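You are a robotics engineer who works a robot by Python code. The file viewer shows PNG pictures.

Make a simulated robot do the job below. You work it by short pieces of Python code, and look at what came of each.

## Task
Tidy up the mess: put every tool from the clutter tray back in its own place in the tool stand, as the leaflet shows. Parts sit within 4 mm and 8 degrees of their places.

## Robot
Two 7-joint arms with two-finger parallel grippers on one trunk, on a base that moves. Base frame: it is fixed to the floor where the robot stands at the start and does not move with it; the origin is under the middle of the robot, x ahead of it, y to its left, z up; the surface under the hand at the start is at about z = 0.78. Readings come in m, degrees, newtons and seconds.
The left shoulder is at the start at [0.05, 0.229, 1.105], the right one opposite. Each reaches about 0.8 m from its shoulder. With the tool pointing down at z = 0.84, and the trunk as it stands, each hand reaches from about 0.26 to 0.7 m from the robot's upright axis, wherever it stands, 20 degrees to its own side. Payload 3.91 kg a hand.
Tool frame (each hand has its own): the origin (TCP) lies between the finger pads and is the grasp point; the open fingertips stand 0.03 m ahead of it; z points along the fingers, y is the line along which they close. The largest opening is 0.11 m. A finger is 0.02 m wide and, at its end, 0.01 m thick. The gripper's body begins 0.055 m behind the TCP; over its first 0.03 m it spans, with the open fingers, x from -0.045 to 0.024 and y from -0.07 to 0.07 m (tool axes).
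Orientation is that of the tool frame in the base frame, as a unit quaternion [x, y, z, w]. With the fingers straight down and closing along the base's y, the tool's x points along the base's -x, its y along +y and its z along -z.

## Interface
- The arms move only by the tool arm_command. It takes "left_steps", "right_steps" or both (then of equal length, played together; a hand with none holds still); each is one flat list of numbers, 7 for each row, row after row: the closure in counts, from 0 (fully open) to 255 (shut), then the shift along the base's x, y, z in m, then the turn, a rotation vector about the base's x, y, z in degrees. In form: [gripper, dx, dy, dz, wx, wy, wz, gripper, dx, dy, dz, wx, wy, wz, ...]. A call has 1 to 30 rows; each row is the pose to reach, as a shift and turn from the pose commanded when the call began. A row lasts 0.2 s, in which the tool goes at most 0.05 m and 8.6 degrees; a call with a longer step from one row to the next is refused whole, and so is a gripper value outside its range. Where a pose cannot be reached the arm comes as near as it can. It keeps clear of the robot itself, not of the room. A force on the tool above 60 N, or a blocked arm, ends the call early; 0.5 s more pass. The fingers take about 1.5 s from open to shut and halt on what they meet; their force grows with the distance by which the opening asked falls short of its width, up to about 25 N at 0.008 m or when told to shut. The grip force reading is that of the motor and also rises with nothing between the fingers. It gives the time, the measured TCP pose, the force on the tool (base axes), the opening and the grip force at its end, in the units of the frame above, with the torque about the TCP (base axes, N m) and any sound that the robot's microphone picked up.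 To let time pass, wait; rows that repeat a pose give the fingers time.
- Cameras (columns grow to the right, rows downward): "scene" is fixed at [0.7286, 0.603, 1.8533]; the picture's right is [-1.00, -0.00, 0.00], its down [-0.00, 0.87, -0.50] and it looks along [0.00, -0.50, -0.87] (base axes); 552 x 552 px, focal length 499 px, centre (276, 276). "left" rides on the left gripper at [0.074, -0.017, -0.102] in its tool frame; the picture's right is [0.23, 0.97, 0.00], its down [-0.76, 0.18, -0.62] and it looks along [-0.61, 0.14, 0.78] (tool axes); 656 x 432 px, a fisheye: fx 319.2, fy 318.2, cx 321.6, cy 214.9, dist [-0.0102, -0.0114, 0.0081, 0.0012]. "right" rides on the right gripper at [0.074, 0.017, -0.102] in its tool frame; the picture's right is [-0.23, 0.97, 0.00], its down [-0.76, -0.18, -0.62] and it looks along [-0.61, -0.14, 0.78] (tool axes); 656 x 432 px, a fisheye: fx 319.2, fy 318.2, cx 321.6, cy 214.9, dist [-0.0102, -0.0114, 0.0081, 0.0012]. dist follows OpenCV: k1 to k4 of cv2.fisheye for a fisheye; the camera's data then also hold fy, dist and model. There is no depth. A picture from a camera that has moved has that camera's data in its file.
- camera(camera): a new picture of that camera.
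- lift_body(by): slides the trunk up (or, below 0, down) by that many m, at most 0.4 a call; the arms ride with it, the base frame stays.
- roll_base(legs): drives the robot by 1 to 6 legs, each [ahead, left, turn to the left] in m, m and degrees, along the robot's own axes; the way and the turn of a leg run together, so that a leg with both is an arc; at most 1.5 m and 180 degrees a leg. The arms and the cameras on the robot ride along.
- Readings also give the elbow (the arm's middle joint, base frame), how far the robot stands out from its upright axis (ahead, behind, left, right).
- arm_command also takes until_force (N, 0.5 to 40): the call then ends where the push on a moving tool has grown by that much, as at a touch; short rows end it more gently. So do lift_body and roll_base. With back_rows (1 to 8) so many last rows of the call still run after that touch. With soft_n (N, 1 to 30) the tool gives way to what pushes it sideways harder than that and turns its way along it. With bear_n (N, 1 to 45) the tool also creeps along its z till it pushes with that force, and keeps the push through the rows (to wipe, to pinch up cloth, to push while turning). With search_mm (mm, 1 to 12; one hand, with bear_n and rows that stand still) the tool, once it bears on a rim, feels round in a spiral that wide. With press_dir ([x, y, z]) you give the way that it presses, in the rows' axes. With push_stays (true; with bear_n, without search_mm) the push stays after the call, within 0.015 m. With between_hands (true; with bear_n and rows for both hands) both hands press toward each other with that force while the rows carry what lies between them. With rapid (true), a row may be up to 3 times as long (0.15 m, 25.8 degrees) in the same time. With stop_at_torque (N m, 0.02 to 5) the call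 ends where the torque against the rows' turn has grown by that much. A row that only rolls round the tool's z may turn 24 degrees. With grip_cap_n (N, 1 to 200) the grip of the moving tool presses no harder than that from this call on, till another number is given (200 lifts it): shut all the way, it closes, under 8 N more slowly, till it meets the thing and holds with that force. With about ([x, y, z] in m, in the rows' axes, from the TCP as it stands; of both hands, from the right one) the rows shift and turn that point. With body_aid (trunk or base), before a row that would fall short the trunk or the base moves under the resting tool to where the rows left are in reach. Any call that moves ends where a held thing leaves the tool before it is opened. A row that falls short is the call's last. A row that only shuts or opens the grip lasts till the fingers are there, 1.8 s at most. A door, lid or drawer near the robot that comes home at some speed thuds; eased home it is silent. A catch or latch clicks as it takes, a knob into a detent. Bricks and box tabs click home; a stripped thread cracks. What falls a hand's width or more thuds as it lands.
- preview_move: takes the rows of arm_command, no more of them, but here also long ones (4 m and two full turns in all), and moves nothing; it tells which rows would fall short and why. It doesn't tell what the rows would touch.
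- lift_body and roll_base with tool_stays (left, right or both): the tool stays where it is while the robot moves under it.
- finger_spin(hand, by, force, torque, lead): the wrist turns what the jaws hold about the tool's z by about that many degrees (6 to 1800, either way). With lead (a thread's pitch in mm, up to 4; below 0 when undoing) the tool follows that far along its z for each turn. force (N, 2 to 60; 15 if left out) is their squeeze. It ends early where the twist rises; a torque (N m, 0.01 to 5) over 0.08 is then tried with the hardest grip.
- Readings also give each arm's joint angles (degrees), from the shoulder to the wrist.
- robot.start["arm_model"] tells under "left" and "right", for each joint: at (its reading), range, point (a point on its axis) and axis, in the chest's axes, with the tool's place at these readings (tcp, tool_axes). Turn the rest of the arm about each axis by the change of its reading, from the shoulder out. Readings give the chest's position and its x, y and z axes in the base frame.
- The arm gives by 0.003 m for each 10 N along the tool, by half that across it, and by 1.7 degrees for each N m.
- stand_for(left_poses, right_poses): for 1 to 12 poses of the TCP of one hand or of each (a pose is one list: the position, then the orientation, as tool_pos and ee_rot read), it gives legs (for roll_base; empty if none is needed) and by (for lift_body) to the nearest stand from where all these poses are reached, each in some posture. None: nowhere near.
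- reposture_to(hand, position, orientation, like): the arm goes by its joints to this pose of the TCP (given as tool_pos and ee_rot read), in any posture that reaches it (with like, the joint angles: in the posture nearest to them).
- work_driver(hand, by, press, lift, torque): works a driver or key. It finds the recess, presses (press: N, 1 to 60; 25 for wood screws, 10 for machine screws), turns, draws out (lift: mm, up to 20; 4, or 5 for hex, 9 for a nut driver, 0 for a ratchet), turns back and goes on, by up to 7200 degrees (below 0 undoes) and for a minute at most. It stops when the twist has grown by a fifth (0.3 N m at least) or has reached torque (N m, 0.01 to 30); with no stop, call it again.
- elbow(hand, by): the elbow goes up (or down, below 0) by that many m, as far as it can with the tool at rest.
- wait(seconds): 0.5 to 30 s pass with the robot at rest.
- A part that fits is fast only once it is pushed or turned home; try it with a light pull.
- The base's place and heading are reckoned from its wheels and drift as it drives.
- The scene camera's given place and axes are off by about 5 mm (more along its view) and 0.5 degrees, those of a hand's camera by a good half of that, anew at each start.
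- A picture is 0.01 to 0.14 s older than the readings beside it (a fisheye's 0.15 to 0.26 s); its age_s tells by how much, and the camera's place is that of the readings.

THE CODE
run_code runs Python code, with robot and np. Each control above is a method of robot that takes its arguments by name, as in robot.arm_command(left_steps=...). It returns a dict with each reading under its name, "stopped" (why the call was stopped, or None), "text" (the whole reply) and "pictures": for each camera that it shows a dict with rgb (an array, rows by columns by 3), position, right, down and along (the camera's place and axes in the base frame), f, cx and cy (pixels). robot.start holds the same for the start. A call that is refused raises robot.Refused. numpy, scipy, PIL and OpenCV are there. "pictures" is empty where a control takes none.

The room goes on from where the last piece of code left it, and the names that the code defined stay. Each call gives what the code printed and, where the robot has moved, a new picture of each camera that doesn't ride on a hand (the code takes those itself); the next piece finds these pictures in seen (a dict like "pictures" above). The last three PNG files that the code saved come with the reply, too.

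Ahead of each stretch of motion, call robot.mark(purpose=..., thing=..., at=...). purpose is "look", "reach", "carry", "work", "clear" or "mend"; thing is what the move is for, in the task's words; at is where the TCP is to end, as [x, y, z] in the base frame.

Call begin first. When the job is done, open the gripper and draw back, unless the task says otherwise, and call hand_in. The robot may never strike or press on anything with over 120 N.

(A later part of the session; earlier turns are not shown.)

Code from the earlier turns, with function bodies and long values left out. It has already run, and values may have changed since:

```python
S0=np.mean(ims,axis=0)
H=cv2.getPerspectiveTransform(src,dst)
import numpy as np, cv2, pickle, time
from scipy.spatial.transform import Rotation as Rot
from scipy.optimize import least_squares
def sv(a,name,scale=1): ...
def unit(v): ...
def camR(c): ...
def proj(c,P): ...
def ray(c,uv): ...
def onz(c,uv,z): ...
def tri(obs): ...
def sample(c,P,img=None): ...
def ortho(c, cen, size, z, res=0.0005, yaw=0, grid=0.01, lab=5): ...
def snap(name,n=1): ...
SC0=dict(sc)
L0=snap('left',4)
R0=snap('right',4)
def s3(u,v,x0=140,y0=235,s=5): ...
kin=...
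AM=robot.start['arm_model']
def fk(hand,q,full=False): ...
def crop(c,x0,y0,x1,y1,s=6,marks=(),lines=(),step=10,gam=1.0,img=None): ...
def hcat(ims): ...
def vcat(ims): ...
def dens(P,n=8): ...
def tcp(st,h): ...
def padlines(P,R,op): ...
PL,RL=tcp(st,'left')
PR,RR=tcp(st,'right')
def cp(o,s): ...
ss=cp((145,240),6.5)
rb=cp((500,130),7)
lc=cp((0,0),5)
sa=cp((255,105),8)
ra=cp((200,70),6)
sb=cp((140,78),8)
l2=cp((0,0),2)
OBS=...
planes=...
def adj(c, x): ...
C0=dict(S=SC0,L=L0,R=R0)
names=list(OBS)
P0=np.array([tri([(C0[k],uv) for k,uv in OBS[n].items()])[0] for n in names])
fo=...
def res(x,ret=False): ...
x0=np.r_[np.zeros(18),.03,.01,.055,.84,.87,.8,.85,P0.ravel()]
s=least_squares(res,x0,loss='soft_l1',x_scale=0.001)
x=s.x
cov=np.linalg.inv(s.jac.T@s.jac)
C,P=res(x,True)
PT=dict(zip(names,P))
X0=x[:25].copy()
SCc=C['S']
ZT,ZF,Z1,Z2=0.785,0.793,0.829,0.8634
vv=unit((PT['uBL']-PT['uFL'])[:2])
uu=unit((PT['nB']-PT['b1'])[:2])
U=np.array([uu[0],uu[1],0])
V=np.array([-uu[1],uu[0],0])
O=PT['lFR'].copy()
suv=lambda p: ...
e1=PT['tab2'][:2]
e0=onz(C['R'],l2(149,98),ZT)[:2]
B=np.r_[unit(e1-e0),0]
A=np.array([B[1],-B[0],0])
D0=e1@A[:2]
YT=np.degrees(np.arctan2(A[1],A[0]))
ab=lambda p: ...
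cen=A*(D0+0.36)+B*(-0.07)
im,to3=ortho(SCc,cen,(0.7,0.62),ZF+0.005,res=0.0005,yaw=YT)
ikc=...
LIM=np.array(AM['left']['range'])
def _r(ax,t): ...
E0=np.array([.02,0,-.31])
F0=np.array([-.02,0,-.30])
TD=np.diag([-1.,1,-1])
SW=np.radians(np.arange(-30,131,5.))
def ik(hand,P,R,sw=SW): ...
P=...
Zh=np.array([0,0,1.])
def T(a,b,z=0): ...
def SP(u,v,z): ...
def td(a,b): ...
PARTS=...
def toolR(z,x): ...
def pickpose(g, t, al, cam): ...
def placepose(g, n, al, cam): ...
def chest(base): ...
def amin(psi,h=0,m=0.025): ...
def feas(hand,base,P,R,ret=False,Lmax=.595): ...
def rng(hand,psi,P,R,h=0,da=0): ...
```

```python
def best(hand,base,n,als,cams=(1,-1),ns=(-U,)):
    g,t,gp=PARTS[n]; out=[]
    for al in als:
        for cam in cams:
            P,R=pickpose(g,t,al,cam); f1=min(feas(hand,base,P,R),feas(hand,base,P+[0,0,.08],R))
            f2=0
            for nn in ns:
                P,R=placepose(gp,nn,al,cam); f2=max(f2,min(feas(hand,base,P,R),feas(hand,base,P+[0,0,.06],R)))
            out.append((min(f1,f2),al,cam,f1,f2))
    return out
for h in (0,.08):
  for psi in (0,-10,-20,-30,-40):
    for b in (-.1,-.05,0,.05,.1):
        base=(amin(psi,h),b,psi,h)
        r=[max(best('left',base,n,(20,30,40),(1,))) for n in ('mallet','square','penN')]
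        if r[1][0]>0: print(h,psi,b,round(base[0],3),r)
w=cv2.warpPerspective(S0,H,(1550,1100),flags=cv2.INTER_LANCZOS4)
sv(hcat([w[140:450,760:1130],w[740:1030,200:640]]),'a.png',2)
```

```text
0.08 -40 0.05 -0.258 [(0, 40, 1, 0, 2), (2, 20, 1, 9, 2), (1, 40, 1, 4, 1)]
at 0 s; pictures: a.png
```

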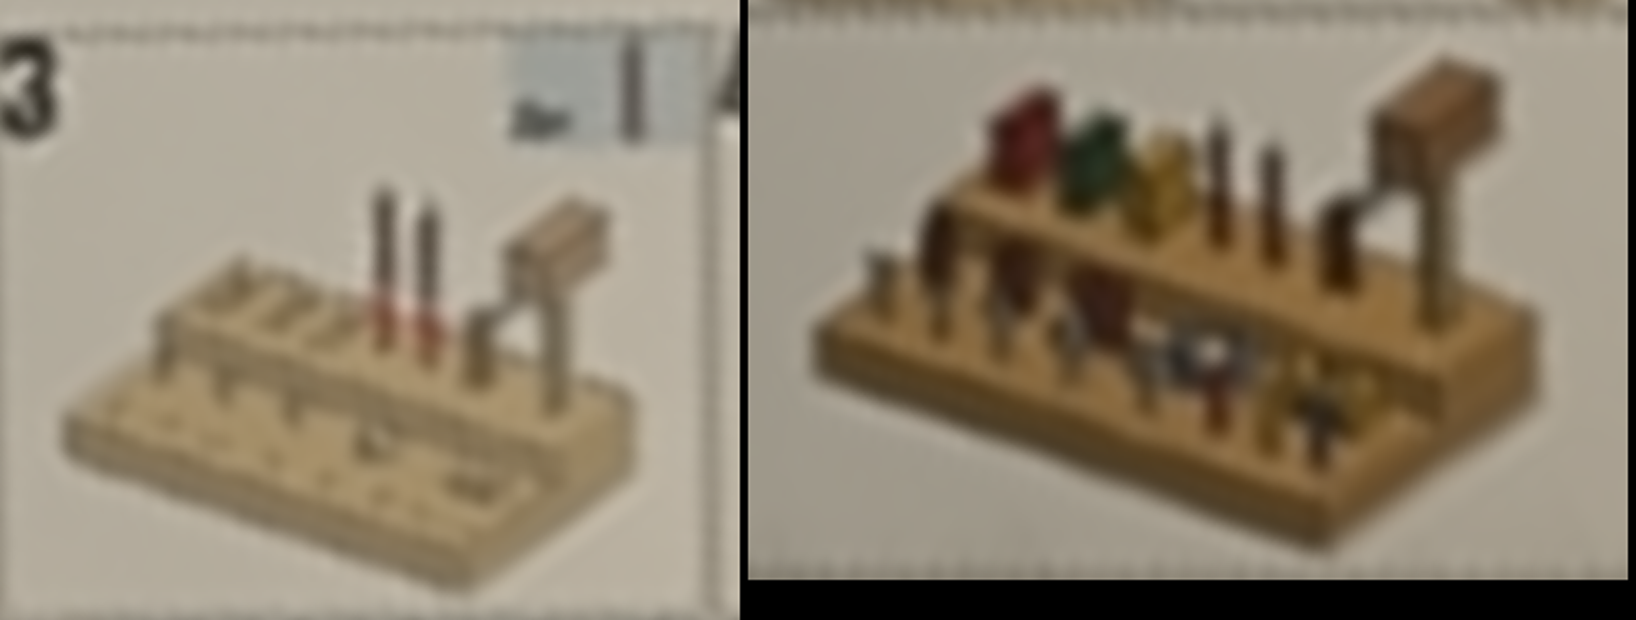

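```python
def fmap(hand,items,psis,bs,h=0,da=0):
    print('h',h,'da',da,' b:'+' '.join('%5.2f'%b for b in bs))
    for psi in psis:
        for nm,(P,R) in items.items():
            print('%4d %10s '%(psi,nm)+' '.join('%5d'%min(feas(hand,(amin(psi,h)-da,b,psi,h),P,R),feas(hand,(amin(psi,h)-da,b,psi,h),P+[0,0,.06],R)) for b in bs))
it={}
for n in ('square','mallet','penN'):
    g,t,gp=PARTS[n]; it[n+'_pk']=pickpose(g,t,30,1); it[n+'_pl']=placepose(gp,-U,30,1)
bs=np.arange(-.25,.36,.05)
fmap('left',it,(-15,-30,-45),bs,0,0)
fmap('left',it,(-15,-30,-45),bs,0.1,0)
fmap('left',it,(-30,),bs,0.1,0.06)
```

```text
h 0 da 0  b:-0.25 -0.20 -0.15 -0.10 -0.05 -0.00  0.05  0.10  0.15  0.20  0.25  0.30  0.35
 -15  square_pk     4     4     3     3     0     0     0     0     0     0     0     0     0
 -15  square_pl     0     0     0     0     0     8    11    13    15    14    13    13    13
 -15  mallet_pk     0     0     0     0     0     0     0     8     8     8     9    10    11
 -15  mallet_pl     0     0     0     0     3     8    10    13    15    17    18    19    19
 -15    penN_pk     4     4     4     4     4     4     4     4     0     0     0     0     0
 -15    penN_pl     0     0     0     0     0     0     8    11    13    15    14    13    13
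 -30  square_pk     4     4     4     4     3     0     0     0     0     0     0     0     0
 -30  square_pl     0     0     0     0     0     6     4     7     9    10    13    12    11
 -30  mallet_pk     0     0     0     0     0     0     0     0     7     7     7     8     9
 -30  mallet_pl     0     0     0     0     0     0     4     8    12    13    13    13    14
 -30    penN_pk     0     0     4     4     5     4     4     4     4     3     0     0     0
 -30    penN_pl     0     0     0     0     0     0     5     3     6     9    11    13    12
 -45  square_pk     3     4     4     4     4     4     3     0     0     0     0     0     0
 -45  square_pl     0     0     0     0     0     0     0     1     4     5     5     5     6
 -45  mallet_pk     1     0     0     0     0     0     0     0     0     0     6     7     7
 -45  mallet_pl     0     0     0     0     0     0     0     2     5     7     7     7     8
 -45    penN_pk     0     0     0     0     5     5     5     5     4     4     3     0     0
 -45    penN_pl     0     0     0     0     0     0     0     0     1     4     5     5     5
h 0.1 da 0  b:-0.25 -0.20 -0.15 -0.10 -0.05 -0.00  0.05  0.10  0.15  0.20  0.25  0.30  0.35
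 -15  square_pk     6     7     7     7     0     0     0     0     0     0     0     0     0
 -15  square_pl     0     0     0     0     0    11    14    16    17    19    20    19    19
 -15  mallet_pk     0     0     0     0     0     0     0    12    11    11    12    14    10
 -15  mallet_pl     0     0     0     6    10    12    13    14    15    17    20    22    22
 -15    penN_pk     6     6     6     7     7     7     7     1     0     0     0     0     0
 -15    penN_pl     0     0     0     0     0     0    11    13    15    17    19    20    19
 -30  square_pk     6     7     7     7     7     0     0     0     0     0     0     0     0
 -30  square_pl     0     0     0     0     0     5     7     9    11    14    18    18    18
 -30  mallet_pk     4     0     0     0     0     0     0     0    10    10    10    11    13
 -30  mallet_pl     0     0     0     0     0     4     6     8    10    12    17    18    19
 -30    penN_pk     0     6     6     7     7     7     7     7     7     0     0     0     0
 -30    penN_pl     0     0     0     0     0     0     6     8    10    12    15    19    18
 -45  square_pk     6     6     7     7     7     7     0     0     0     0     0     0     0
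 -45  square_pl     0     0     0     0     0     0     1     4     6     8    10    12    13
 -45  mallet_pk     0     0     0     0     0     0     0     0     0     8     8     9    10
 -45  mallet_pl     0     0     0     0     0     0     2     4     7     8    10    12    14
 -45    penN_pk     0     0     0     7     7     7     7     7     7     7     8     0     0
 -45    penN_pl     0     0     0     0     0     0     0     1     4     6     9    10    12
h 0.1 da 0.06  b:-0.25 -0.20 -0.15 -0.10 -0.05 -0.00  0.05  0.10  0.15  0.20  0.25  0.30  0.35
 -30  square_pk     6     7     7     7     0     0     0     0     0     0     0     0     0
 -30  square_pl     0     0     0     0     0     0    12    14    16    18    19    20    22
 -30  mallet_pk     8     8     0     0     0     0     0    17    14    13    14    18    20
 -30  mallet_pl     0     0     0     0     5     4     8    12    15    16    17    18    20
 -30    penN_pk     6     6     6     6     6     7     7     7     7     0     0     0     0
 -30    penN_pl     0     0     0     0     0     0     0    11    14    16    18    18    21
at 0 s; pictures: none, as the robot has not moved
```

```python
lib3=r'''
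def upd(r):
    global ST
    if 'left_tool_pos' in r: ST=r
    return r
def brief(r,h='left'):
    print('stop:',r.get('stopped'),'| pos',r[h+'_tool_pos'],'F',r[h+'_force'],'T',r[h+'_torque'],'open',r[h+'_opening'],'grip',r[h+'_grip_force'],'q',r[h+'_joint angles'],'elb',r[h+'_elbow'],'chest',r['chest position'])
    for k in r:
        if k not in robot.start and k not in ('pictures',): print('  ',k,':',r[k])
def look(name,tag,n=2):
    c=snap(name,n); c['tag']=tag; c['name']=name; c['stand']=STAND; c['st']={k:v for k,v in ST.items() if k not in('pictures','text','arm_model')}; SN[tag]=c; return c
def base_now():
    x,y,hd=ST['robot x, y, heading']; return np.array([x,y,0.]),hd
def leg_to(p,hd,p0=None,h0=None):
    if p0 is None: p0,h0=base_now()
    d=(_r('z',np.radians(h0)).T@(np.r_[p[:2],0]-np.r_[p0[:2],0]))[:2]; th=np.radians(hd-h0)
    if abs(th)>1e-4: d=(_r('z',-th/2)[:2,:2]@d)*(th/2)/np.sin(th/2)
    return [round(float(d[0]),4),round(float(d[1]),4),round(float(hd-h0),2)]
'''
open('lib.py','a').write(lib3); exec(lib3)
ST=robot.start; STAND=0; SN={}
for nm,c,tag in (('left',L0,'L0'),('right',R0,'R0'),('scene',SC0,'S0')):
    c.update(tag=tag,name=nm,stand=0,st={k:v for k,v in ST.items() if k not in('pictures','text','arm_model')}); SN[tag]=c
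Pq,Rq=pickpose(*PARTS['square'][:2],30,1)
robot.mark(purpose='reach',thing='square',at=[float(v) for v in Pq])
r=upd(robot.lift_body(by=0.1)); print(r['text'])
look('left','L1',3); look('right','R1',3); look('scene','S1',3)
leg=leg_to(T(-0.31,-0.13),YT-25); print(leg)
r=upd(robot.roll_base(legs=[leg])); STAND=1; print(r['text']); print(ab(base_now()[0]))
look('left','L2',3); look('right','R2',3); look('scene','S2',3)
sv(SN['L2']['rgb'],'a.png',2); sv(SN['R2']['rgb'],'b.png',2); sv(crop(SN['S2'],300,0,552,400,4,gam=.7,step=20),'c.png')
```

```text
time_s: 1.8
left_tool_pos: [0.4637, 0.1305, 1.1848]
left_ee_rot: [-0.001, 1.0, 0.001, 0.0]
left_force: [0.0, 0.6, -0.3]
left_torque: [0.01, -0.01, 0.01]
left_opening: 0.1101
left_grip_force: 0.1
left_joint angles: [109.1, 32.0, -85.4, 90.5, -73.2, 104.2, -118.6]
left_elbow: [0.3065, 0.3744, 1.2952]
right_tool_pos: [0.3674, -0.3187, 1.1724]
right_ee_rot: [-0.001, 1.0, 0.0, -0.001]
right_force: [0.8, 0.3, -0.4]
right_torque: [-0.02, 0.04, 0.03]
right_opening: 0.1099
right_grip_force: 0.1
right_joint angles: [97.3, 68.6, -67.7, 114.2, 105.5, -115.2, 49.6]
right_elbow: [0.1797, -0.5099, 1.229]
trunk travel left (down, up): [-0.425, 0.078]
robot x, y, heading: [0.002, -0.001, -0.1]
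stands out: [0.51, 0.295, 0.44, 0.579]
chest position: [0.0003, -0.0011, 1.2042]
chest axes: [[1.0, 0.0, -0.0003], [0.0, 1.0, 0.0001], [0.0003, -0.0001, 1.0]]
[0.1367, -0.1287, -46.05]
time_s: 4.3
left_tool_pos: [0.4896, -0.4084, 1.1856]
left_ee_rot: [0.39, 0.921, 0.0, 0.001]
left_force: [0.1, -1.6, -1.0]
left_torque: [-0.01, 0.0, 0.02]
left_opening: 0.1101
left_grip_force: 0.0
left_joint angles: [109.1, 31.9, -85.4, 90.5, -73.3, 104.2, -118.6]
left_elbow: [0.5556, -0.1289, 1.2942]
right_tool_pos: [0.0997, -0.6521, 1.1719]
right_ee_rot: [0.39, 0.921, 0.0, 0.0]
right_force: [0.3, -0.5, 0.5]
right_torque: [0.03, -0.01, -0.02]
right_opening: 0.1099
right_grip_force: 0.0
right_joint angles: [97.4, 68.6, -67.6, 114.1, 105.6, -115.2, 49.6]
right_elbow: [-0.1716, -0.65, 1.225]
trunk travel left (down, up): [-0.425, 0.078]
robot x, y, heading: [0.0722, -0.1667, -45.9]
stands out: [0.51, 0.295, 0.44, 0.578]
chest position: [0.0736, -0.167, 1.2041]
chest axes: [[0.6956, -0.7184, -0.0001], [0.7184, 0.6956, -0.0002], [0.0002, 0.0001, 1.0]]
[-0.313 -0.129]
at 4 s; pictures: scene, a.png, b.png, c.png
```

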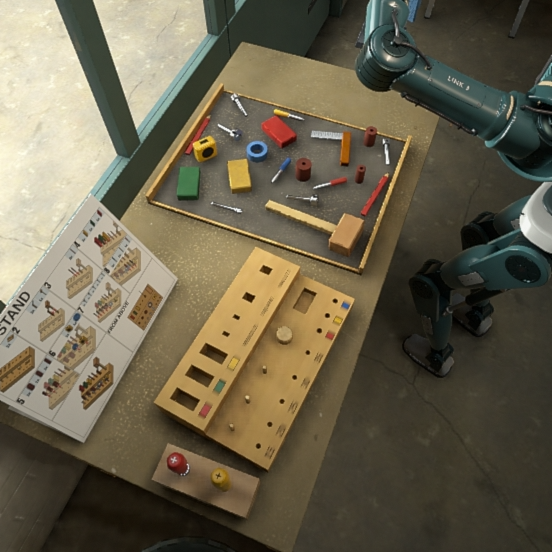

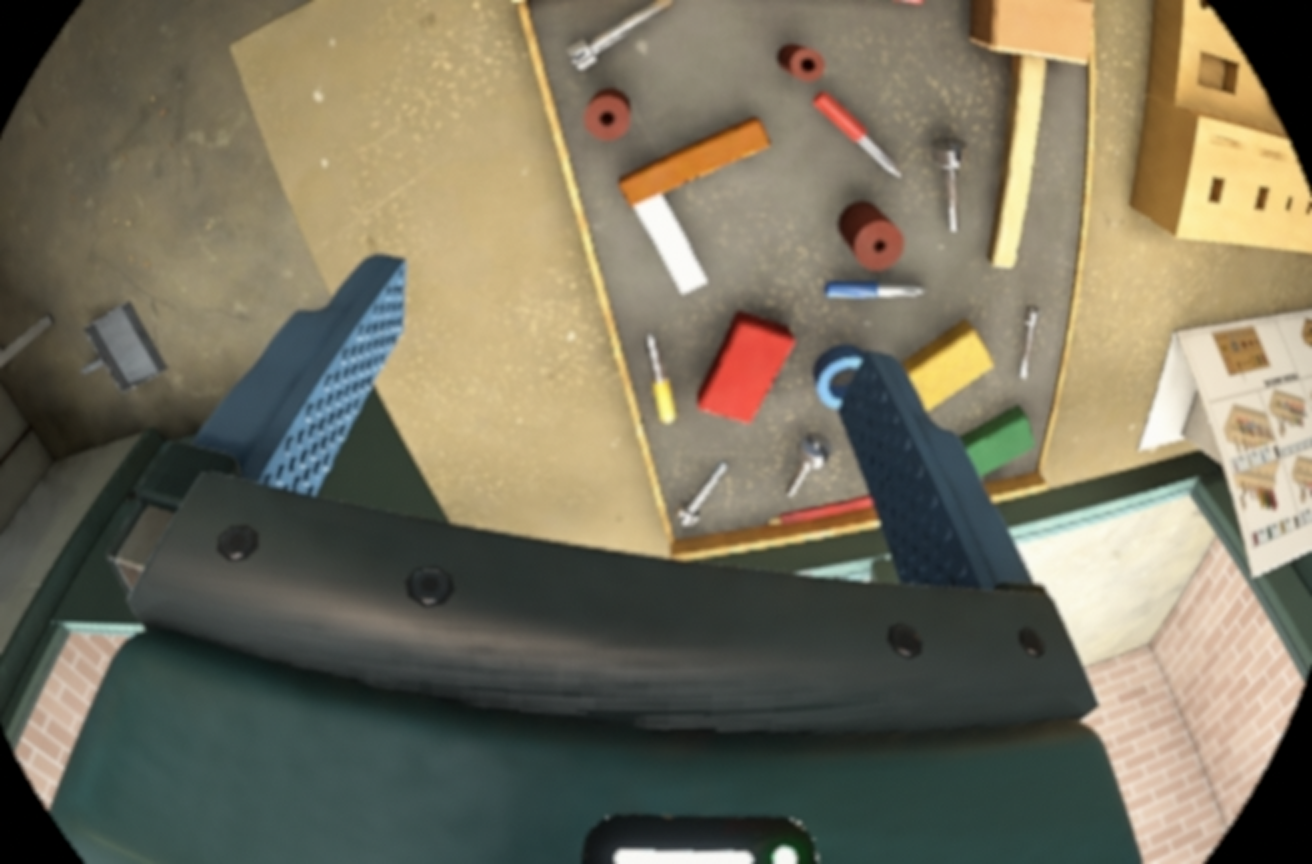

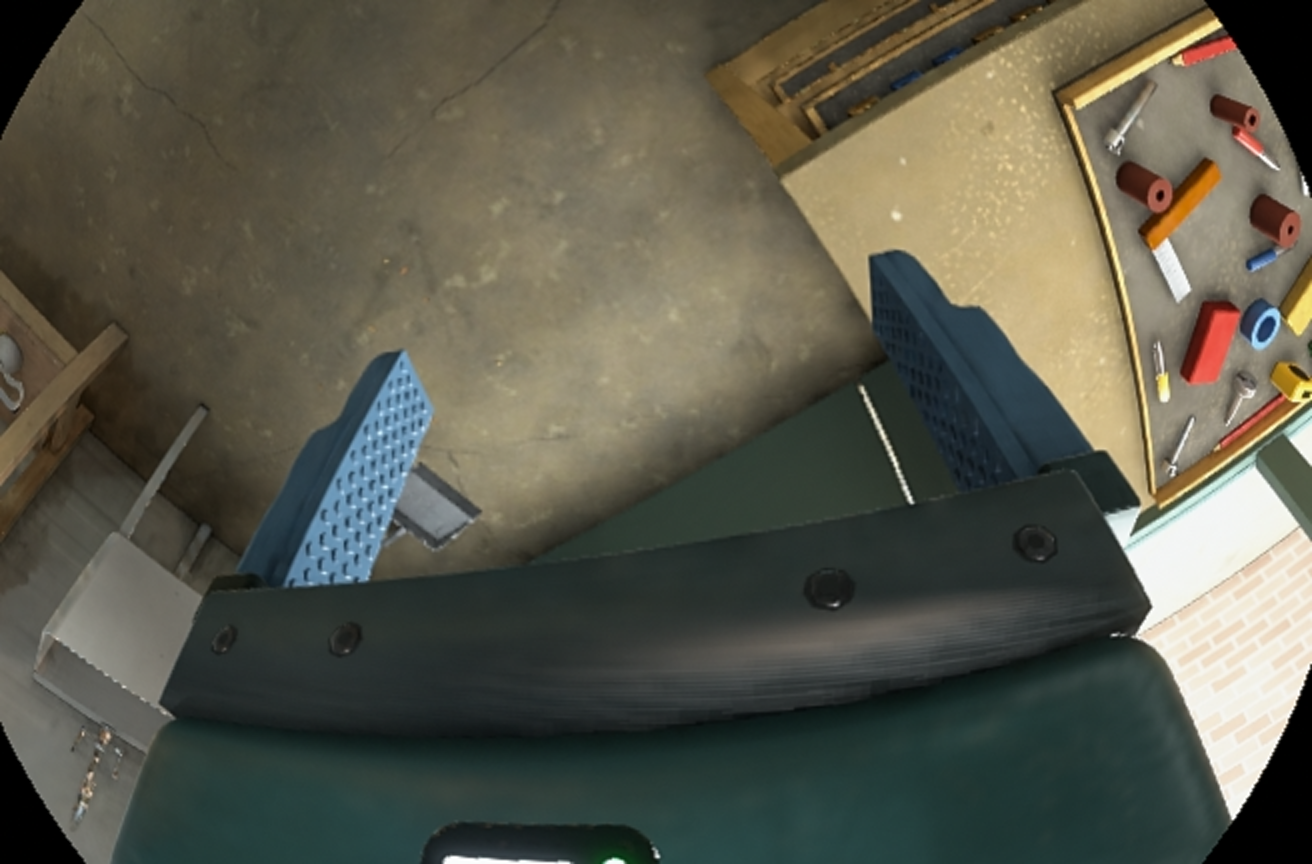

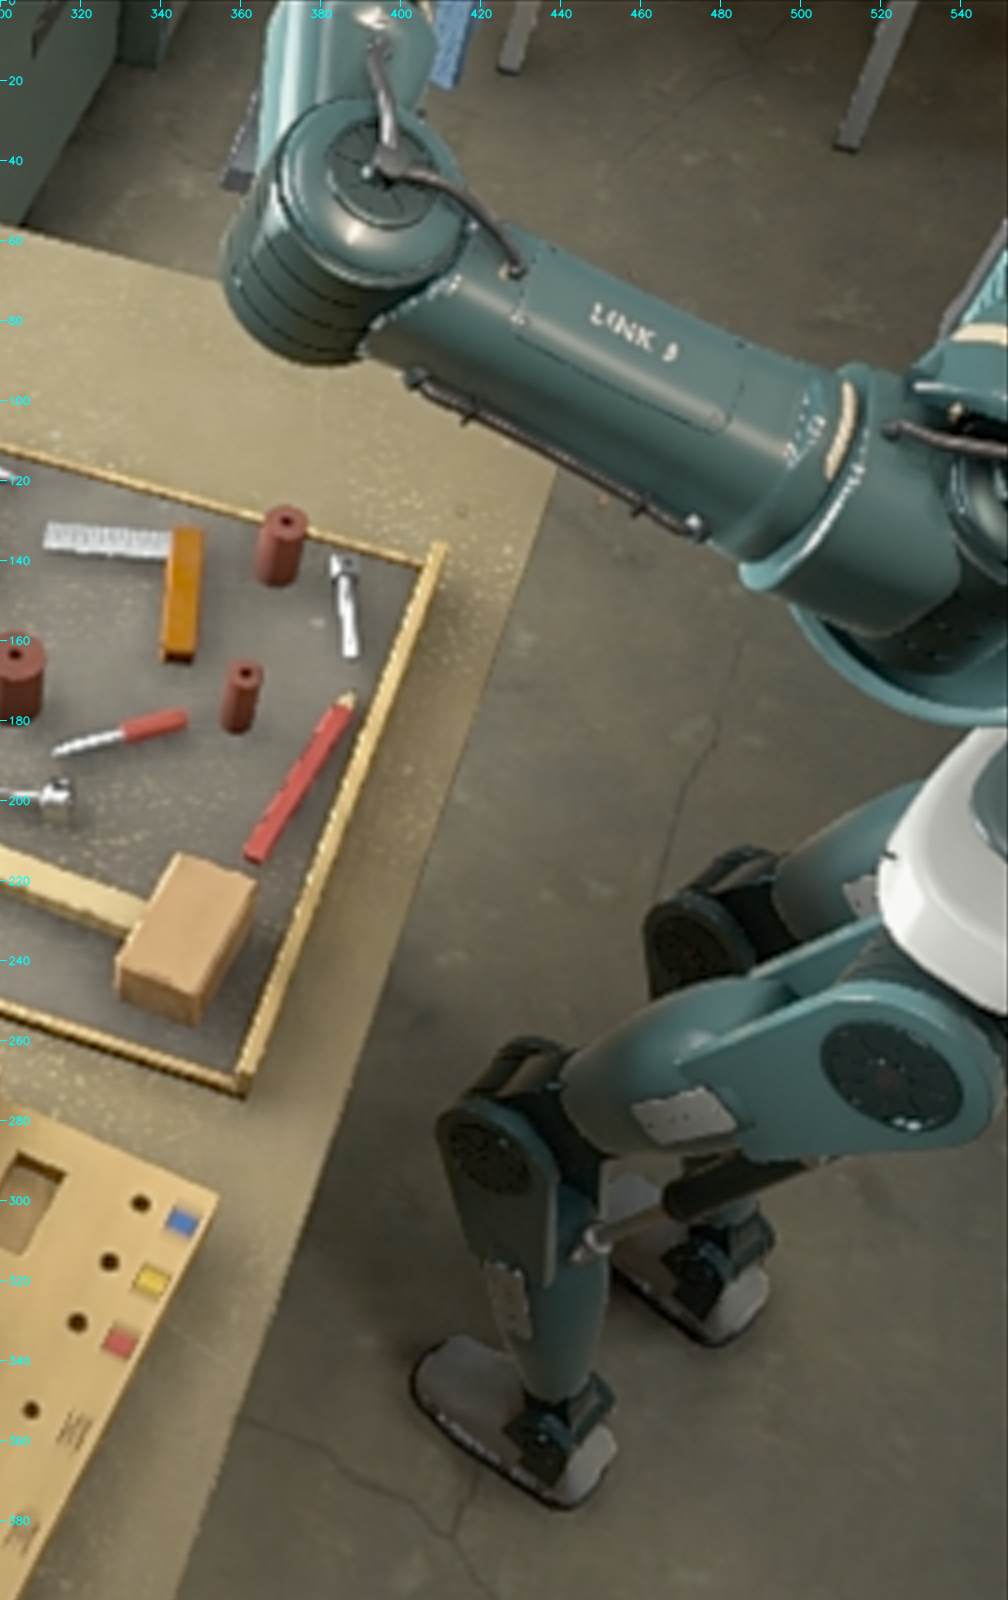

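```python
fitc=r'''
import copy
from scipy.ndimage import gaussian_filter1d
def rz(d): return _r('z',np.radians(d))
def rv(v): return Rot.from_rotvec(v).as_matrix()
def box(lo,hi,fit=True): return dict(k='box',lo=np.array(lo,float),hi=np.array(hi,float),fit=fit)
def cyl(ax,a0,a1,r0,r1=None,c=(0,0,0),fit=True,ends=(1,1)): return dict(k='cyl',ax=ax,a0=a0,a1=a1,r0=r0,r1=r0 if r1 is None else r1,c=np.array(c,float),fit=fit,ends=ends)
def rect(cx,cy,w,h,z,fit=True): return dict(k='rect',c=np.array([cx,cy,z]),w=w,h=h,fit=fit)
def circ(cx,cy,r,z,fit=True): return dict(k='circ',c=np.array([cx,cy,z]),r=r,fit=fit)
def prim_pts(p,cam,n=10):
    k=p['k']; t=(np.arange(n)+.5)/n; t=.08+.84*t
    if k=='box':
        lo,hi=p['lo'],p['hi']; X=[];Tn=[];Vi=[]
        for a in range(3):
            b,c=(a+1)%3,(a+2)%3
            for sb in (0,1):
                for sc in (0,1):
                    x=np.zeros((n,3)); x[:,a]=lo[a]+t*(hi[a]-lo[a]); x[:,b]=(lo,hi)[sb][b]; x[:,c]=(lo,hi)[sc][c]
                    v=((cam[b]-x[0,b])*(2*sb-1)>0) or ((cam[c]-x[0,c])*(2*sc-1)>0)
                    X.append(x); Tn.append(np.tile(np.eye(3)[a],(n,1))); Vi.append(np.full(n,v and hi[a]-lo[a]>.004))
        return np.vstack(X),np.vstack(Tn),np.concatenate(Vi)
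    if k=='rect':
        X=[];Tn=[];m=6; t=.2+.6*(np.arange(m)+.5)/m
        for s in (-1,1):
            X.append(np.c_[(t-.5)*p['w'],np.full(m,s*p['h']/2),np.zeros(m)]); Tn.append(np.tile([1.,0,0],(m,1)))
            X.append(np.c_[np.full(m,s*p['w']/2),(t-.5)*p['h'],np.zeros(m)]); Tn.append(np.tile([0,1.,0],(m,1)))
        return np.vstack(X)+p['c'],np.vstack(Tn),np.ones(4*m,bool)
    th=np.arange(16)*np.pi/8+.1
    if k=='circ':
        return p['c']+p['r']*np.c_[np.cos(th),np.sin(th),0*th],np.c_[-np.sin(th),np.cos(th),0*th],np.ones(16,bool)
    a=p['ax']; E=np.eye(3); ea,eb,ec=E[a],E[(a+1)%3],E[(a+2)%3]; d=cam-p['c']; rho=np.hypot(d@eb,d@ec); ph=np.arctan2(d@ec,d@eb); X=[];Tn=[];Vi=[]
    sl=(p['r1']-p['r0'])/(p['a1']-p['a0']); rc=p['r0']+sl*(d@ea-p['a0'])
    for s in (-1,1):
        g=ph+s*np.arccos(np.clip(rc/rho,-1,1)); e=np.cos(g)*eb+np.sin(g)*ec
        X.append(p['c']+(p['a0']+t*(p['a1']-p['a0']))[:,None]*ea+(p['r0']+t*(p['r1']-p['r0']))[:,None]*e); Tn.append(np.tile(unit(ea+sl*e),(n,1))); Vi.append(np.full(n,abs(rc)<rho))
    e=np.cos(th)[:,None]*eb+np.sin(th)[:,None]*ec; tt=-np.sin(th)[:,None]*eb+np.cos(th)[:,None]*ec
    for s,aa,r,on in ((-1,p['a0'],p['r0'],p['ends'][0]),(1,p['a1'],p['r1'],p['ends'][1])):
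        x=p['c']+aa*ea+r*e; X.append(x); Tn.append(tt); Vi.append((((d@ea-aa)*s>0)|(((cam-x)*e).sum(1)>0))&bool(on))
    return np.vstack(X),np.vstack(Tn),np.concatenate(Vi)
def prim_hit(p,cam,X,m=-0.0004):
    """does the segment cam->X (stopping 1.5 mm short) pass through p grown by m"""
    d=X-cam; L=np.linalg.norm(d,axis=1); d=d/L[:,None]; L=L-.0015; d=np.where(np.abs(d)<1e-9,1e-9,d)
    if p['k']=='box':
        t1=(p['lo']-m-cam)/d; t2=(p['hi']+m-cam)/d; a=np.minimum(t1,t2).max(1); b=np.maximum(t1,t2).min(1); return (a<b)&(a<L)&(b>0)
    if p['k']=='cyl':
        ax=p['ax']; o=cam-p['c']; j=[(ax+1)%3,(ax+2)%3]; r=min(p['r0'],p['r1'])+m
        if r<=0: return np.zeros(len(X),bool)
        A_=(d[:,j]**2).sum(1); B_=d[:,j]@o[j]; D=B_**2-A_*(o[j]@o[j]-r*r); s=np.sqrt(np.maximum(D,0)); t1=(p['a0']-m-o[ax])/d[:,ax]; t2=(p['a1']+m-o[ax])/d[:,ax]
        a=np.maximum((-B_-s)/A_,np.minimum(t1,t2)); b=np.minimum((-B_+s)/A_,np.maximum(t1,t2)); return (D>0)&(a<b)&(a<L)&(b>0)
    return np.zeros(len(X),bool)
# ---- parameters: PAR[name]=array
def pose_cam(c,P):
    """calibrated camera in the world frame W"""
    if c['name']=='scene': return adj(c,P['he_scene'])
    d=adj(c,P['he_'+c['name']]); dp,dR=pic_corr(c,P)
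    d['position']=dR@d['position']+dp; d['right'],d['down'],d['along']=(dR@camR(d)).T; return d
def drift(k,P):
    x=P.get('D%d'%k,np.zeros(3)); R=_r('z',x[2]); c=BASEP[k]; return c+np.r_[x[:2],0]-R@c,R
def raw_tool(c):
    Rm,pm=MOUNT[c['name']]; R=camR(c)@Rm.T; return c['position']-R@pm,R
def pic_corr(c,P):
    dp,dR=drift(c['stand'],P); e=P.get('e_'+c['tag'])
    if e is not None:
        p,R=raw_tool(c); Re=rv(e[3:]); dp=dp+dR@(p+e[:3]-Re@p); dR=dR@Re
    return dp,dR
def tool_of(c,P):
    p,R=raw_tool(c); dp,dR=pic_corr(c,P); return dR@p+dp,dR@R
def adj(c,x):
    R=camR(c); R2=R@rv(x[3:]); d=dict(c); d['position']=c['position']+R@x[:3]; d['right'],d['down'],d['along']=R2.T; return d
def body_mask(c,uv):
    if c['name']=='scene': return (uv[:,0]>2)&(uv[:,0]<550)&(uv[:,1]>2)&(uv[:,1]<550)
    u=uv[:,0] if c['name']=='left' else 637-uv[:,0]
    top=np.interp(u,[0,52,56,100,200,300,400,520,550,570,656],[432,400,275,232,254,270,285,290,355,432,432])
    return (uv[:,1]<top-4)&(uv[:,1]>3)&(uv[:,0]>3)&(uv[:,0]<653)&(np.hypot(uv[:,0]-321.6,uv[:,1]-214.9)<338)
def finger_prims(op):
    out=[]
    for s in (-1,1):
        for z0,z1,th in ((.004,.0275,.010),(-.05,.004,.018),(-.06,-.035,.022)):
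            y=sorted([s*(op/2+.0005),s*(op/2+.0005+th)]); out.append(box([-.0098,y[0],z0],[.0098,y[1],z1]))
    return out
def obj_geom(name,c,P):
    """(pos,R,prims) of an object as it was in picture c, or None"""
    s=c['where'].get(name)
    if s is None: return None
    pr=SHAPE[name](P)
    if s=='tray': p,R=POSE[name](P)
    elif s=='stand': p,R=placed_pose(name,P)
    else:
        cc=c if c['name']==s else SN[c['mate'][s]]
        tp,tR=tool_of(cc,P); p,R=inhand(name,P); p=tp+tR@p; R=tR@R
    return p,R,pr
def inhand(name,P):
    p,R,g=INH[name]; x=P['h_'+name]; Re=rv(x[3:]); return g+Re@(p-g)+x[:3],Re@R
def obj_pts(name,c,P,cam=None,sel=None):
    cam=cam or pose_cam(c,P); p,R,pr=obj_geom(name,c,P); cl=R.T@(cam['position']-p); X=[];Tn=[];Vi=[]
    for i,q in enumerate(pr):
        if q['fit']:
            x,t,v=prim_pts(q,cl); X.append(x);Tn.append(t);Vi.append(v&(sel is None or i in sel))
    return np.vstack(X)@R.T+p,np.vstack(Tn)@R.T,np.concatenate(Vi)
def visible(c,P,cam,X,name):
    uv=proj(cam,X); ok=body_mask(c,uv)&((X-cam['position'])@cam['along']>0.01)
    for n in c['where']:
        p,R,pr=obj_geom(n,c,P); cl=R.T@(cam['position']-p); Xl=(X-p)@R
        for q in pr: ok&=~prim_hit(q,cl,Xl,-.0004 if n==name else (.0015 if n not in('stand','tray') else -.0004))
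    if c['name']!='scene':
        p,R=tool_of(c,P)
        for q in finger_prims(c['st'][c['name']+'_opening']): ok&=~prim_hit(q,R.T@(cam['position']-p),(X-p)@R,.0012)
    return ok
def find_edges(c,uv,nr,rad,thr=5):
    s=np.arange(-rad-3,rad+3.01,.25); tn=np.c_[-nr[:,1],nr[:,0]]; img=np.asarray(c['rgb'],np.float32); pr=0
    for k in (-1,0,1):
        q=(uv[:,None]+s[None,:,None]*nr[:,None]+k*.8*tn[:,None]-.5).astype(np.float32); pr=pr+cv2.remap(img,q[...,0],q[...,1],cv2.INTER_CUBIC)/3
    g=np.linalg.norm(gaussian_filter1d(pr,2.5,axis=1,order=1),axis=2)*4
    pk=np.zeros_like(g,bool); pk[:,1:-1]=(g[:,1:-1]>=g[:,:-2])&(g[:,1:-1]>g[:,2:]); pk&=np.abs(s)<=rad
    sc=np.where(pk,np.sqrt(g)*np.exp(-.5*(s/(.75*rad))**2),0); i=np.clip(sc.argmax(1),1,len(s)-2); j=np.arange(len(uv))
    a,b,d=g[j,i-1],g[j,i],g[j,i+1]; off=s[i]+.25*np.clip(.5*(a-d)/np.minimum(a-2*b+d,-1e-6),-1,1)
    return off,(sc.max(1)>0)&(b>thr),b
def fit(pairs,free,rads=(4,2.5,1.5),P=None,verbose=True,extra=None,commit=True,mean=None):
    """pairs: (tag,obj[,prim indices]); free: {param: sigma}"""
    P0=PAR if P is None else P; P=copy.deepcopy(P0); keys=list(free)
    for k in keys:
        if k not in P: P[k]=np.zeros(6 if k[0] in 'eh' else 3)
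    sig=np.concatenate([np.broadcast_to(np.asarray(free[k],float),P[k].shape) for k in keys]); xs=np.concatenate([P[k] for k in keys]); act=sig>0
    xm=np.concatenate([np.zeros(6) if k[:2]=='e_' else (mean[k] if mean and k in mean else P[k]) for k in keys])
    def setp(y):
        x=xs.copy(); x[act]=xm[act]+y*sig[act]; i=0
        for k in keys: P[k]=x[i:i+len(P[k])]; i+=len(P[k])
    y=(xs-xm)[act]/sig[act]; lab=np.concatenate([[k]*len(P[k]) for k in keys])[act]
    def dep(k,pr):
        c=SN[pr[0]]
        if k[:2]=='e_': return k[2:]==pr[0] or k[2:] in c.get('mate',{}).values()
        if k[0]=='D' and k[1:].isdigit(): return int(k[1:])==c['stand'] and (c['name']!='scene' or c['where'][pr[1]] in('left','right'))
        if k[:3]=='he_': return k[3:]==c['name']
        if k[:2] in('p_','h_','f_'): return k[2:]==pr[1] or k[2:]=='stand' and c['where'][pr[1]]=='stand'
        return True
    for rad in rads:
        M=[]
        for pr in pairs:
            c=SN[pr[0]]; cam=pose_cam(c,P); X,Tn,Vi=obj_pts(pr[1],c,P,cam,pr[2] if len(pr)>2 else None); ok=Vi&visible(c,P,cam,X,pr[1]); idx=np.where(ok)[0]
            if len(idx)==0: continue
            uv=proj(cam,X[idx]); t=unit(proj(cam,X[idx]+Tn[idx]*1e-4)-uv); nr=np.c_[-t[:,1],t[:,0]]
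            off,g,st=find_edges(c,uv,nr,rad); 
            if g.sum()==0: continue
            w=np.clip(st[g]/20,.3,1)**.5/.8
            M.append((pr,idx[g],(uv+off[:,None]*nr)[g],nr[g],w))
        def r1(m):
            pr,idx,mm,nr,w=m; c=SN[pr[0]]; cam=pose_cam(c,P); X=obj_pts(pr[1],c,P,cam)[0][idx]; return ((proj(cam,X)-mm)*nr).sum(1)
        setp(y); r0=[r1(m) for m in M]; e0=np.asarray(extra(P)) if extra else np.zeros(0); J=np.zeros((sum(map(len,r0))+len(e0),len(y))); o=np.cumsum([0]+[len(r) for r in r0])
        for j in range(len(y)):
            h=min(1e-5/sig[act][j],.1); y2=y.copy(); y2[j]+=h; setp(y2)
            for i,m in enumerate(M):
                if dep(lab[j],m[0]): J[o[i]:o[i+1],j]=(r1(m)-r0[i])/h
            if extra: J[o[-1]:,j]=(np.asarray(extra(P))-e0)/h
        r=np.concatenate(r0+[e0]); w0=np.concatenate([m[4] for m in M]+[np.ones(len(e0))]); dy=np.zeros(len(y)); sc=np.r_[np.full(o[-1],max(.35,rad*.2)),np.full(len(e0),3.)]
        for it in range(25):
            rr=r+J@dy; w=w0**2/(1+(rr/(sc*(1+3*.7**it)))**2); Hs=(J.T*w)@J+np.eye(len(y)); dy=np.linalg.solve(Hs,-(J.T*w)@r-y)
        y=y+dy; setp(y)
    sd=np.zeros(len(sig)); sd[act]=np.sqrt(np.diag(np.linalg.inv(Hs)))*sig[act]
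    if verbose:
        print('; '.join('%s/%s n%d %.2f'%(m[0][0],m[0][1],len(m[1]),np.median(np.abs(r1(m)))) for m in M)); i=0
        for k in keys:
            n=len(P[k])
            if verbose>1 or k[:2]!='e_' or len(keys)<8: print(' ',k,np.round(P[k]*1e3,1),'+-',np.round(sd[i:i+n]*1e3,1))
            i+=n
    if commit: P0.update(P)
    return P
def prim_lines(p,cam):
    k=p['k']; th=np.linspace(0,2*np.pi,33)
    if k=='box':
        lo,hi=p['lo'],p['hi']; out=[]
        for a in range(3):
            b,c=(a+1)%3,(a+2)%3
            for sb in (0,1):
                for sc in (0,1):
                    x=np.zeros((25,3)); x[:,a]=np.linspace(lo[a],hi[a],25); x[:,b]=(lo,hi)[sb][b]; x[:,c]=(lo,hi)[sc][c]; out.append(x)
        return out
    if k=='rect': return [dens(np.array([[-1,-1,0],[1,-1,0],[1,1,0],[-1,1,0],[-1,-1,0]])*[p['w']/2,p['h']/2,0]+p['c'])]
    if k=='circ': return [p['c']+p['r']*np.c_[np.cos(th),np.sin(th),0*th]]
    X,Tn,Vi=prim_pts(p,cam); a=p['ax']; E=np.eye(3); e=np.cos(th)[:,None]*E[(a+1)%3]+np.sin(th)[:,None]*E[(a+2)%3]
    return [X[:10],X[10:20],p['c']+p['a0']*E[a]+p['r0']*e,p['c']+p['a1']*E[a]+p['r1']*e]
def show(tag,objs,box_=None,s=4,P=None,gam=1.,pad=25,marks=(),both=False,lines=()):
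    P=P or PAR; c=SN[tag]; cam=pose_cam(c,P); ls=[proj(cam,l) for l in lines]; allp=[]
    for i,n in enumerate(objs):
        p,R,pr=obj_geom(n,c,P)
        for q in pr:
            for l in prim_lines(q,R.T@(cam['position']-p)):
                X=l@R.T+p; ok=visible(c,P,cam,X,n); uv=proj(cam,X)
                if i==0: allp+=list(uv[ok])
                for seg in np.split(np.arange(len(ok)),np.where(np.diff(ok))[0]+1):
                    if ok[seg[0]] and len(seg)>1: ls.append(uv[seg])
    if box_ is None:
        a=np.array(allp); box_=np.r_[np.floor(a.min(0)-pad),np.ceil(a.max(0)+pad)]
    im=crop(c,*box_,s,lines=ls,gam=gam,marks=[proj(cam,m) for m in marks],step=20)
    return hcat([im,crop(c,*box_,s,gam=gam,step=20)]) if both else im
'''
open('fit.py','w').write(fitc); exec(fitc)
# nominal mounts from the readings
MOUNT={}
for h,tags in (('left',['L0','L1','L2']),('right',['R0','R1','R2'])):
    Rs=[];ps=[]
    for t in tags:
        c=SN[t]; p,R=tcp(c['st'],h); Rs.append(R.T@camR(c)); ps.append(R.T@(c['position']-p))
    print(h,np.array(ps),np.degrees((Rot.from_matrix(Rs)*Rot.from_matrix(Rs).mean().inv()).as_rotvec()))
    MOUNT[h]=(Rot.from_matrix(Rs).mean().as_matrix(),np.mean(ps,0))
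print(MOUNT)
for z in (.42,.46,.5): print('knee',z,ab(onz(SCc,(409.5,283),z)))
print('toe',ab(onz(SCc,(402.5,345),.02)),'hip',[ab(onz(SCc,(520,270),z)) for z in (.7,.75,.8)])
```

```text
left [[ 0.0732 -0.0177 -0.1028]
 [ 0.0737 -0.0157 -0.1032]
 [ 0.0727 -0.0171 -0.1017]] [[ 0.0116 -0.0387  0.1042]
 [ 0.0706 -0.0228 -0.0169]
 [-0.0821  0.0614 -0.0874]]
right [[ 0.0729  0.0177 -0.1036]
 [ 0.0733  0.0175 -0.102 ]
 [ 0.0735  0.0174 -0.1025]] [[ 0.026  -0.0117  0.0185]
 [-0.0211  0.0203  0.1068]
 [-0.0049 -0.0086 -0.1253]]
{'left': (array([[ 0.2271, -0.7628, -0.6054],
       [ 0.9739,  0.1784,  0.1405],
       [ 0.0009, -0.6215,  0.7834]]), array([ 0.0732, -0.0169, -0.1026])), 'right': (array([[-0.2284, -0.761 , -0.6072],
       [ 0.9736, -0.1791, -0.1417],
       [-0.0009, -0.6235,  0.7818]]), array([ 0.0732,  0.0176, -0.1027]))}
knee 0.42 [-0.087 -0.062]
knee 0.46 [-0.084 -0.037]
knee 0.5 [-0.081 -0.012]
toe [-0.162 -0.031] hip [array([-0.33 , -0.035]), array([-0.315,  0.003]), array([-0.3  ,  0.041])]
at 4 s; pictures: none, as the robot has not moved
```

```python
for t in ['L0','L1','R0','R1']: print(t,SN[t]['position'],SN[t]['right'],SN[t]['down'],SN[t]['along'])
print([robot.camera(camera='left')['pictures']['left']['position'] for i in range(3)])
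modc=r'''
mm=1e-3
def S_stand(P):
    z1,z2,vs,W_,Dp=P['f_stand'][:5]; hv=P['f_stand'][5:8]; hs=P['f_stand'][8:]; zt=P['zt'][0]
    pr=[box([0,0,zt],[W_,vs,z1]),box([0,vs,zt],[W_,Dp,z2])]; U_=P['holes']
    for i in range(5): pr.append(circ(U_[i],hv[0],hs[0],z1))
    for i in range(5,8): pr.append(circ(U_[i],hv[0],hs[1],z1))
    for i in range(8,11): pr.append(rect(U_[i],hv[2],hs[2],hs[3],z2))
    for i in (11,12): pr.append(rect(U_[i],hv[2],hs[4],hs[5],z2))
    pr.append(rect(U_[13],hv[2],hs[6],hs[7],z2)); pr.append(rect(U_[14],hv[2],hs[8],hs[9],z2)); pr.append(rect(U_[19],hv[1],hs[10],hs[11],z1))
    for i in (15,16,17): pr.append(cyl(2,z1,z1+hs[13],hs[12],c=(U_[i],hv[1],0),ends=(0,1)))
    pr.append(cyl(2,z1,z1+hs[15],hs[14],c=(U_[18],hv[1],0),ends=(0,1)))
    return pr
HOLE=dict(b1=0,b2=1,b3=2,b4=3,b5=4,nR=5,nY=6,nB=7,red=8,grn=9,yel=10,pen1=11,pen2=12,square=13,mallet=14,dS=15,dM=16,dL=17,roll=18,tape=19)
def stand_pose(P): x=P['p_stand']; return np.array([x[0],x[1],0]),_r('z',x[2])
def hole(n,P=None):
    P=P or PAR; i=HOLE[n]; f=P['f_stand']; p,R=stand_pose(P); row=0 if i<8 else (2 if i<15 else 1)
    return p+R@[P['holes'][i],f[5+row],f[1] if row==2 else f[0]]
def S_tray(P):
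    w,d,th,h1,h2,ts=P['f_tray']; zt=P['zt'][0]
    return [box([0,0,zt],[th,w,zt+h1]),box([d-th,0,zt],[d,w,zt+h1]),box([th,0,zt],[d-th,ts,zt+h2]),box([th,w-ts,zt],[d-th,w,zt+h2])]
def flat(name,zfun,pitch=None):
    def f(P):
        x=P['p_'+name]; R=_r('z',x[2])
        if pitch: R=R@_r('y',-pitch(P))
        return np.array([x[0],x[1],P['zf'][0]+zfun(P)]),R
    return f
SHAPE={'stand':S_stand,'tray':S_tray}; POSE={'stand':stand_pose,'tray':lambda P:(np.r_[P['p_tray'][:2],0],_r('z',P['p_tray'][2]))}
# long parts: own x points to the top end, origin at the bottom end on the axis, z = up when lying
def S_square(P):
    L,w,t,bl,bw,b0=P['f_square']; return [box([0,-w/2,-t/2],[L,w/2,t/2]),box([L-b0-bw,w/2,-.0008],[L-b0,w/2+bl,.0008])]
SHAPE['square']=S_square; POSE['square']=flat('square',lambda P:P['f_square'][2]/2)
def S_mallet(P):
    L,w,t,hl,hh,ht,pit=P['f_mallet']; return [box([0,-w/2,-t/2],[L,w/2,t/2]),box([L,-hl/2,-ht/2],[L+hh,hl/2,ht/2])]
SHAPE['mallet']=S_mallet; POSE['mallet']=flat('mallet',lambda P:P['f_mallet'][5]/2-P['f_mallet'][0]*np.sin(P['f_mallet'][6]),lambda P:P['f_mallet'][6])
def S_pen(P):
    L,w,t,tip=P['pen']; return [box([0,-w/2,-t/2],[L,w/2,t/2]),cyl(0,L,L+tip,w*.45,.0005,fit=False,ends=(0,0))]
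for n in ('penN','penF'): SHAPE[n]=S_pen; POSE[n]=flat(n,lambda P:P['pen'][2]/2)
for n in ('yel','grn','red'):
    SHAPE[n]=lambda P:[box([0,-P['blk'][1]/2,-P['blk'][2]/2],[P['blk'][0],P['blk'][1]/2,P['blk'][2]/2])]; POSE[n]=flat(n,lambda P:P['blk'][2]/2)
for n in ('nB','nY','nR'):
    SHAPE[n]=lambda P:[cyl(0,0,P['nail'][0],.0015,P['nail'][3],ends=(0,0),fit=False),cyl(0,P['nail'][0],P['nail'][1],P['nail'][3],ends=(0,0)),cyl(0,P['nail'][1],P['nail'][2],P['nail'][4])]; POSE[n]=flat(n,lambda P:P['nail'][4])
def _bit(n):
    SHAPE[n]=lambda P:[cyl(0,0,P['bit'][0],P['bit'][2],ends=(1,0)),cyl(0,P['bit'][0],P['bit'][0]+P['bit'][1],P['f_'+n][0])]
    POSE[n]=flat(n,lambda P:P['bit'][2],lambda P:np.arctan((P['f_'+n][0]-P['bit'][2])/P['bit'][0]))
for n in ('bitA','bitB','bitC','bitD','bitE'): _bit(n)
def _drum(n):
    SHAPE[n]=lambda P:[cyl(2,0,P['f_'+n][1],P['f_'+n][0]),circ(0,0,P['f_'+n][2],P['f_'+n][1])]; POSE[n]=flat(n,lambda P:0)
for n in ('dS','dM','dL','roll'): _drum(n)
SHAPE['tape']=lambda P:[box([-P['f_tape'][0]/2,-P['f_tape'][1]/2,0],[P['f_tape'][0]/2,P['f_tape'][1]/2,P['f_tape'][2]])]; POSE['tape']=flat('tape',lambda P:0)
def placed_pose(n,P):
    h,depth,R=PLACED[n]; return hole(h,P)-[0,0,depth],stand_pose(P)[1]@R
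def look(name,tag,n=2):
    c=snap(name,n); c['tag']=tag; c['name']=name; c['stand']=STAND; c['where']={k:v for k,v in WHERE.items() if v in('tray','stand',name)}
    c['st']={k:v for k,v in ST.items() if k not in('pictures','text','arm_model')}; SN[tag]=c; return c
'''
open('mod.py','w').write(modc); exec(modc)
INH={}; PLACED={}
PAR={'he_scene':X0[0:6].copy(),'he_left':X0[6:12].copy(),'he_right':X0[12:18].copy(),'zt':np.array([ZT]),'zf':np.array([ZF])}
o=O-U*.42; PAR['p_stand']=np.array([o[0],o[1],np.arctan2(U[1],U[0])])
PAR['f_stand']=np.r_[Z1,Z2,.141,.42,.26,.0383,.100,.2074,np.array([5.2,5.6,25,55,9,15,18,25,18,25,60.5,32,3,27,16,19])*mm]
PAR['holes']=np.array([31.1,78.7,131.5,189.4,252.3,310.3,352.2,394.2,35.5,90.3,145.3,195.2,240.1,294.8,375.1,35,99.3,170.7,259.4,362.6])*mm
t0=T(.055,-.277); PAR['p_tray']=np.r_[t0[:2],np.radians(YT)]; PAR['f_tray']=np.array([.472,.598,.009,.035,.016,.006])
def setp(n,bot,top):
    b=T(*bot); d=T(*top)-b; PAR['p_'+n]=np.r_[b[:2],np.arctan2(d[1],d[0])]
setp('square',(.203,-.123),(.233,-.24)); PAR['f_square']=np.array([120,22,15,92,25,3])*mm
setp('mallet',(.351,.083),(.128,.106)); PAR['f_mallet']=np.r_[np.array([198,22,15,94,53,42])*mm,.06]
setp('penN',(.106,.022),(.085,-.127)); setp('penF',(.63,.001),(.636,-.148)); PAR['pen']=np.array([150,13,7,15])*mm
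setp('yel',(.48,-.012),(.437,.067)); setp('grn',(.595,.06),(.553,.143)); setp('red',(.458,-.19),(.379,-.143)); PAR['blk']=np.array([90,52,22])*mm
setp('nB',(.367,.009),(.355,-.09)); setp('nY',(.367,-.249),(.466,-.25)); setp('nR',(.257,-.012),(.183,-.078)); PAR['nail']=np.array([12,52,100,4.5,6.5])*mm
setp('bitA',(.492,.133),(.405,.13)); setp('bitB',(.6,-.137),(.52,-.116)); setp('bitC',(.533,-.2),(.603,-.262)); setp('bitD',(.092,-.172),(.124,-.257)); setp('bitE',(.315,.038),(.232,.021)); PAR['bit']=np.array([74,14,4])*mm
for n,r in zip('ADCEB',(6,8,10,12.5,15)): PAR['f_bit'+n]=np.array([r*mm])
for n,r in (('dS',10),('dM',14),('dL',19)): PAR['p_'+n]=np.r_[PT[n][:2],0]; PAR['f_'+n]=np.array([r,50,4])*mm
PAR['p_roll']=np.r_[PT['roll'][:2],0]; PAR['f_roll']=np.array([29,24,17.5])*mm
a_,b_=onz(SCc,sb(480,672),ZF),onz(SCc,sb(620,612),ZF); d=unit(b_-a_); c_=(a_+b_)/2+np.array([-d[1],d[0],0])*.014*np.sign(-d[1]*1+d[0]*-1); print(a_,b_,c_)
PAR['p_tape']=np.r_[c_[:2],np.arctan2(d[1],d[0])]; PAR['f_tape']=np.array([57,29,55])*mm
WHERE={n:'tray' for n in SHAPE}
for c in SN.values(): c['where']=dict(WHERE)
BASEP={0:np.zeros(3),1:base_now()[0]}
allp=[n for n in SHAPE if n not in('stand','tray')]
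sv(show('S0',['tray']+allp,(140,78,420,280),5.5),'a.png'); sv(show('L2',['tray','stand']+allp,(250,0,656,290),4),'b.png'); sv(show('L1',['stand','tray']+allp,(0,60,480,300),3.3),'c.png')
```

```text
L0 [0.39   0.1146 1.1884] [-0.2273  0.9738  0.0007] [0.7624 0.1774 0.6224] [ 0.6059  0.142  -0.7827]
L1 [0.39   0.1144 1.288 ] [-0.2293  0.9733 -0.0002] [0.7621 0.1797 0.6219] [ 0.6055  0.1425 -0.7831]
R0 [ 0.294  -0.3004  1.1752] [0.2268 0.9739 0.0005] [ 0.7612 -0.1775  0.6238] [ 0.6076 -0.141  -0.7816]
R1 [ 0.2943 -0.3013  1.2745] [0.2283 0.9736 0.0007] [ 0.7625 -0.1792  0.6217] [ 0.6054 -0.1413 -0.7833]
[array([ 0.4265, -0.368 ,  1.2872]), array([ 0.4265, -0.368 ,  1.2872]), array([ 0.4265, -0.368 ,  1.2872])]
[ 0.9606 -0.3602  0.793 ] [ 0.9134 -0.389   0.793 ] [ 0.9443 -0.3866  0.793 ]
at 4 s; pictures: a.png, b.png, c.png
```

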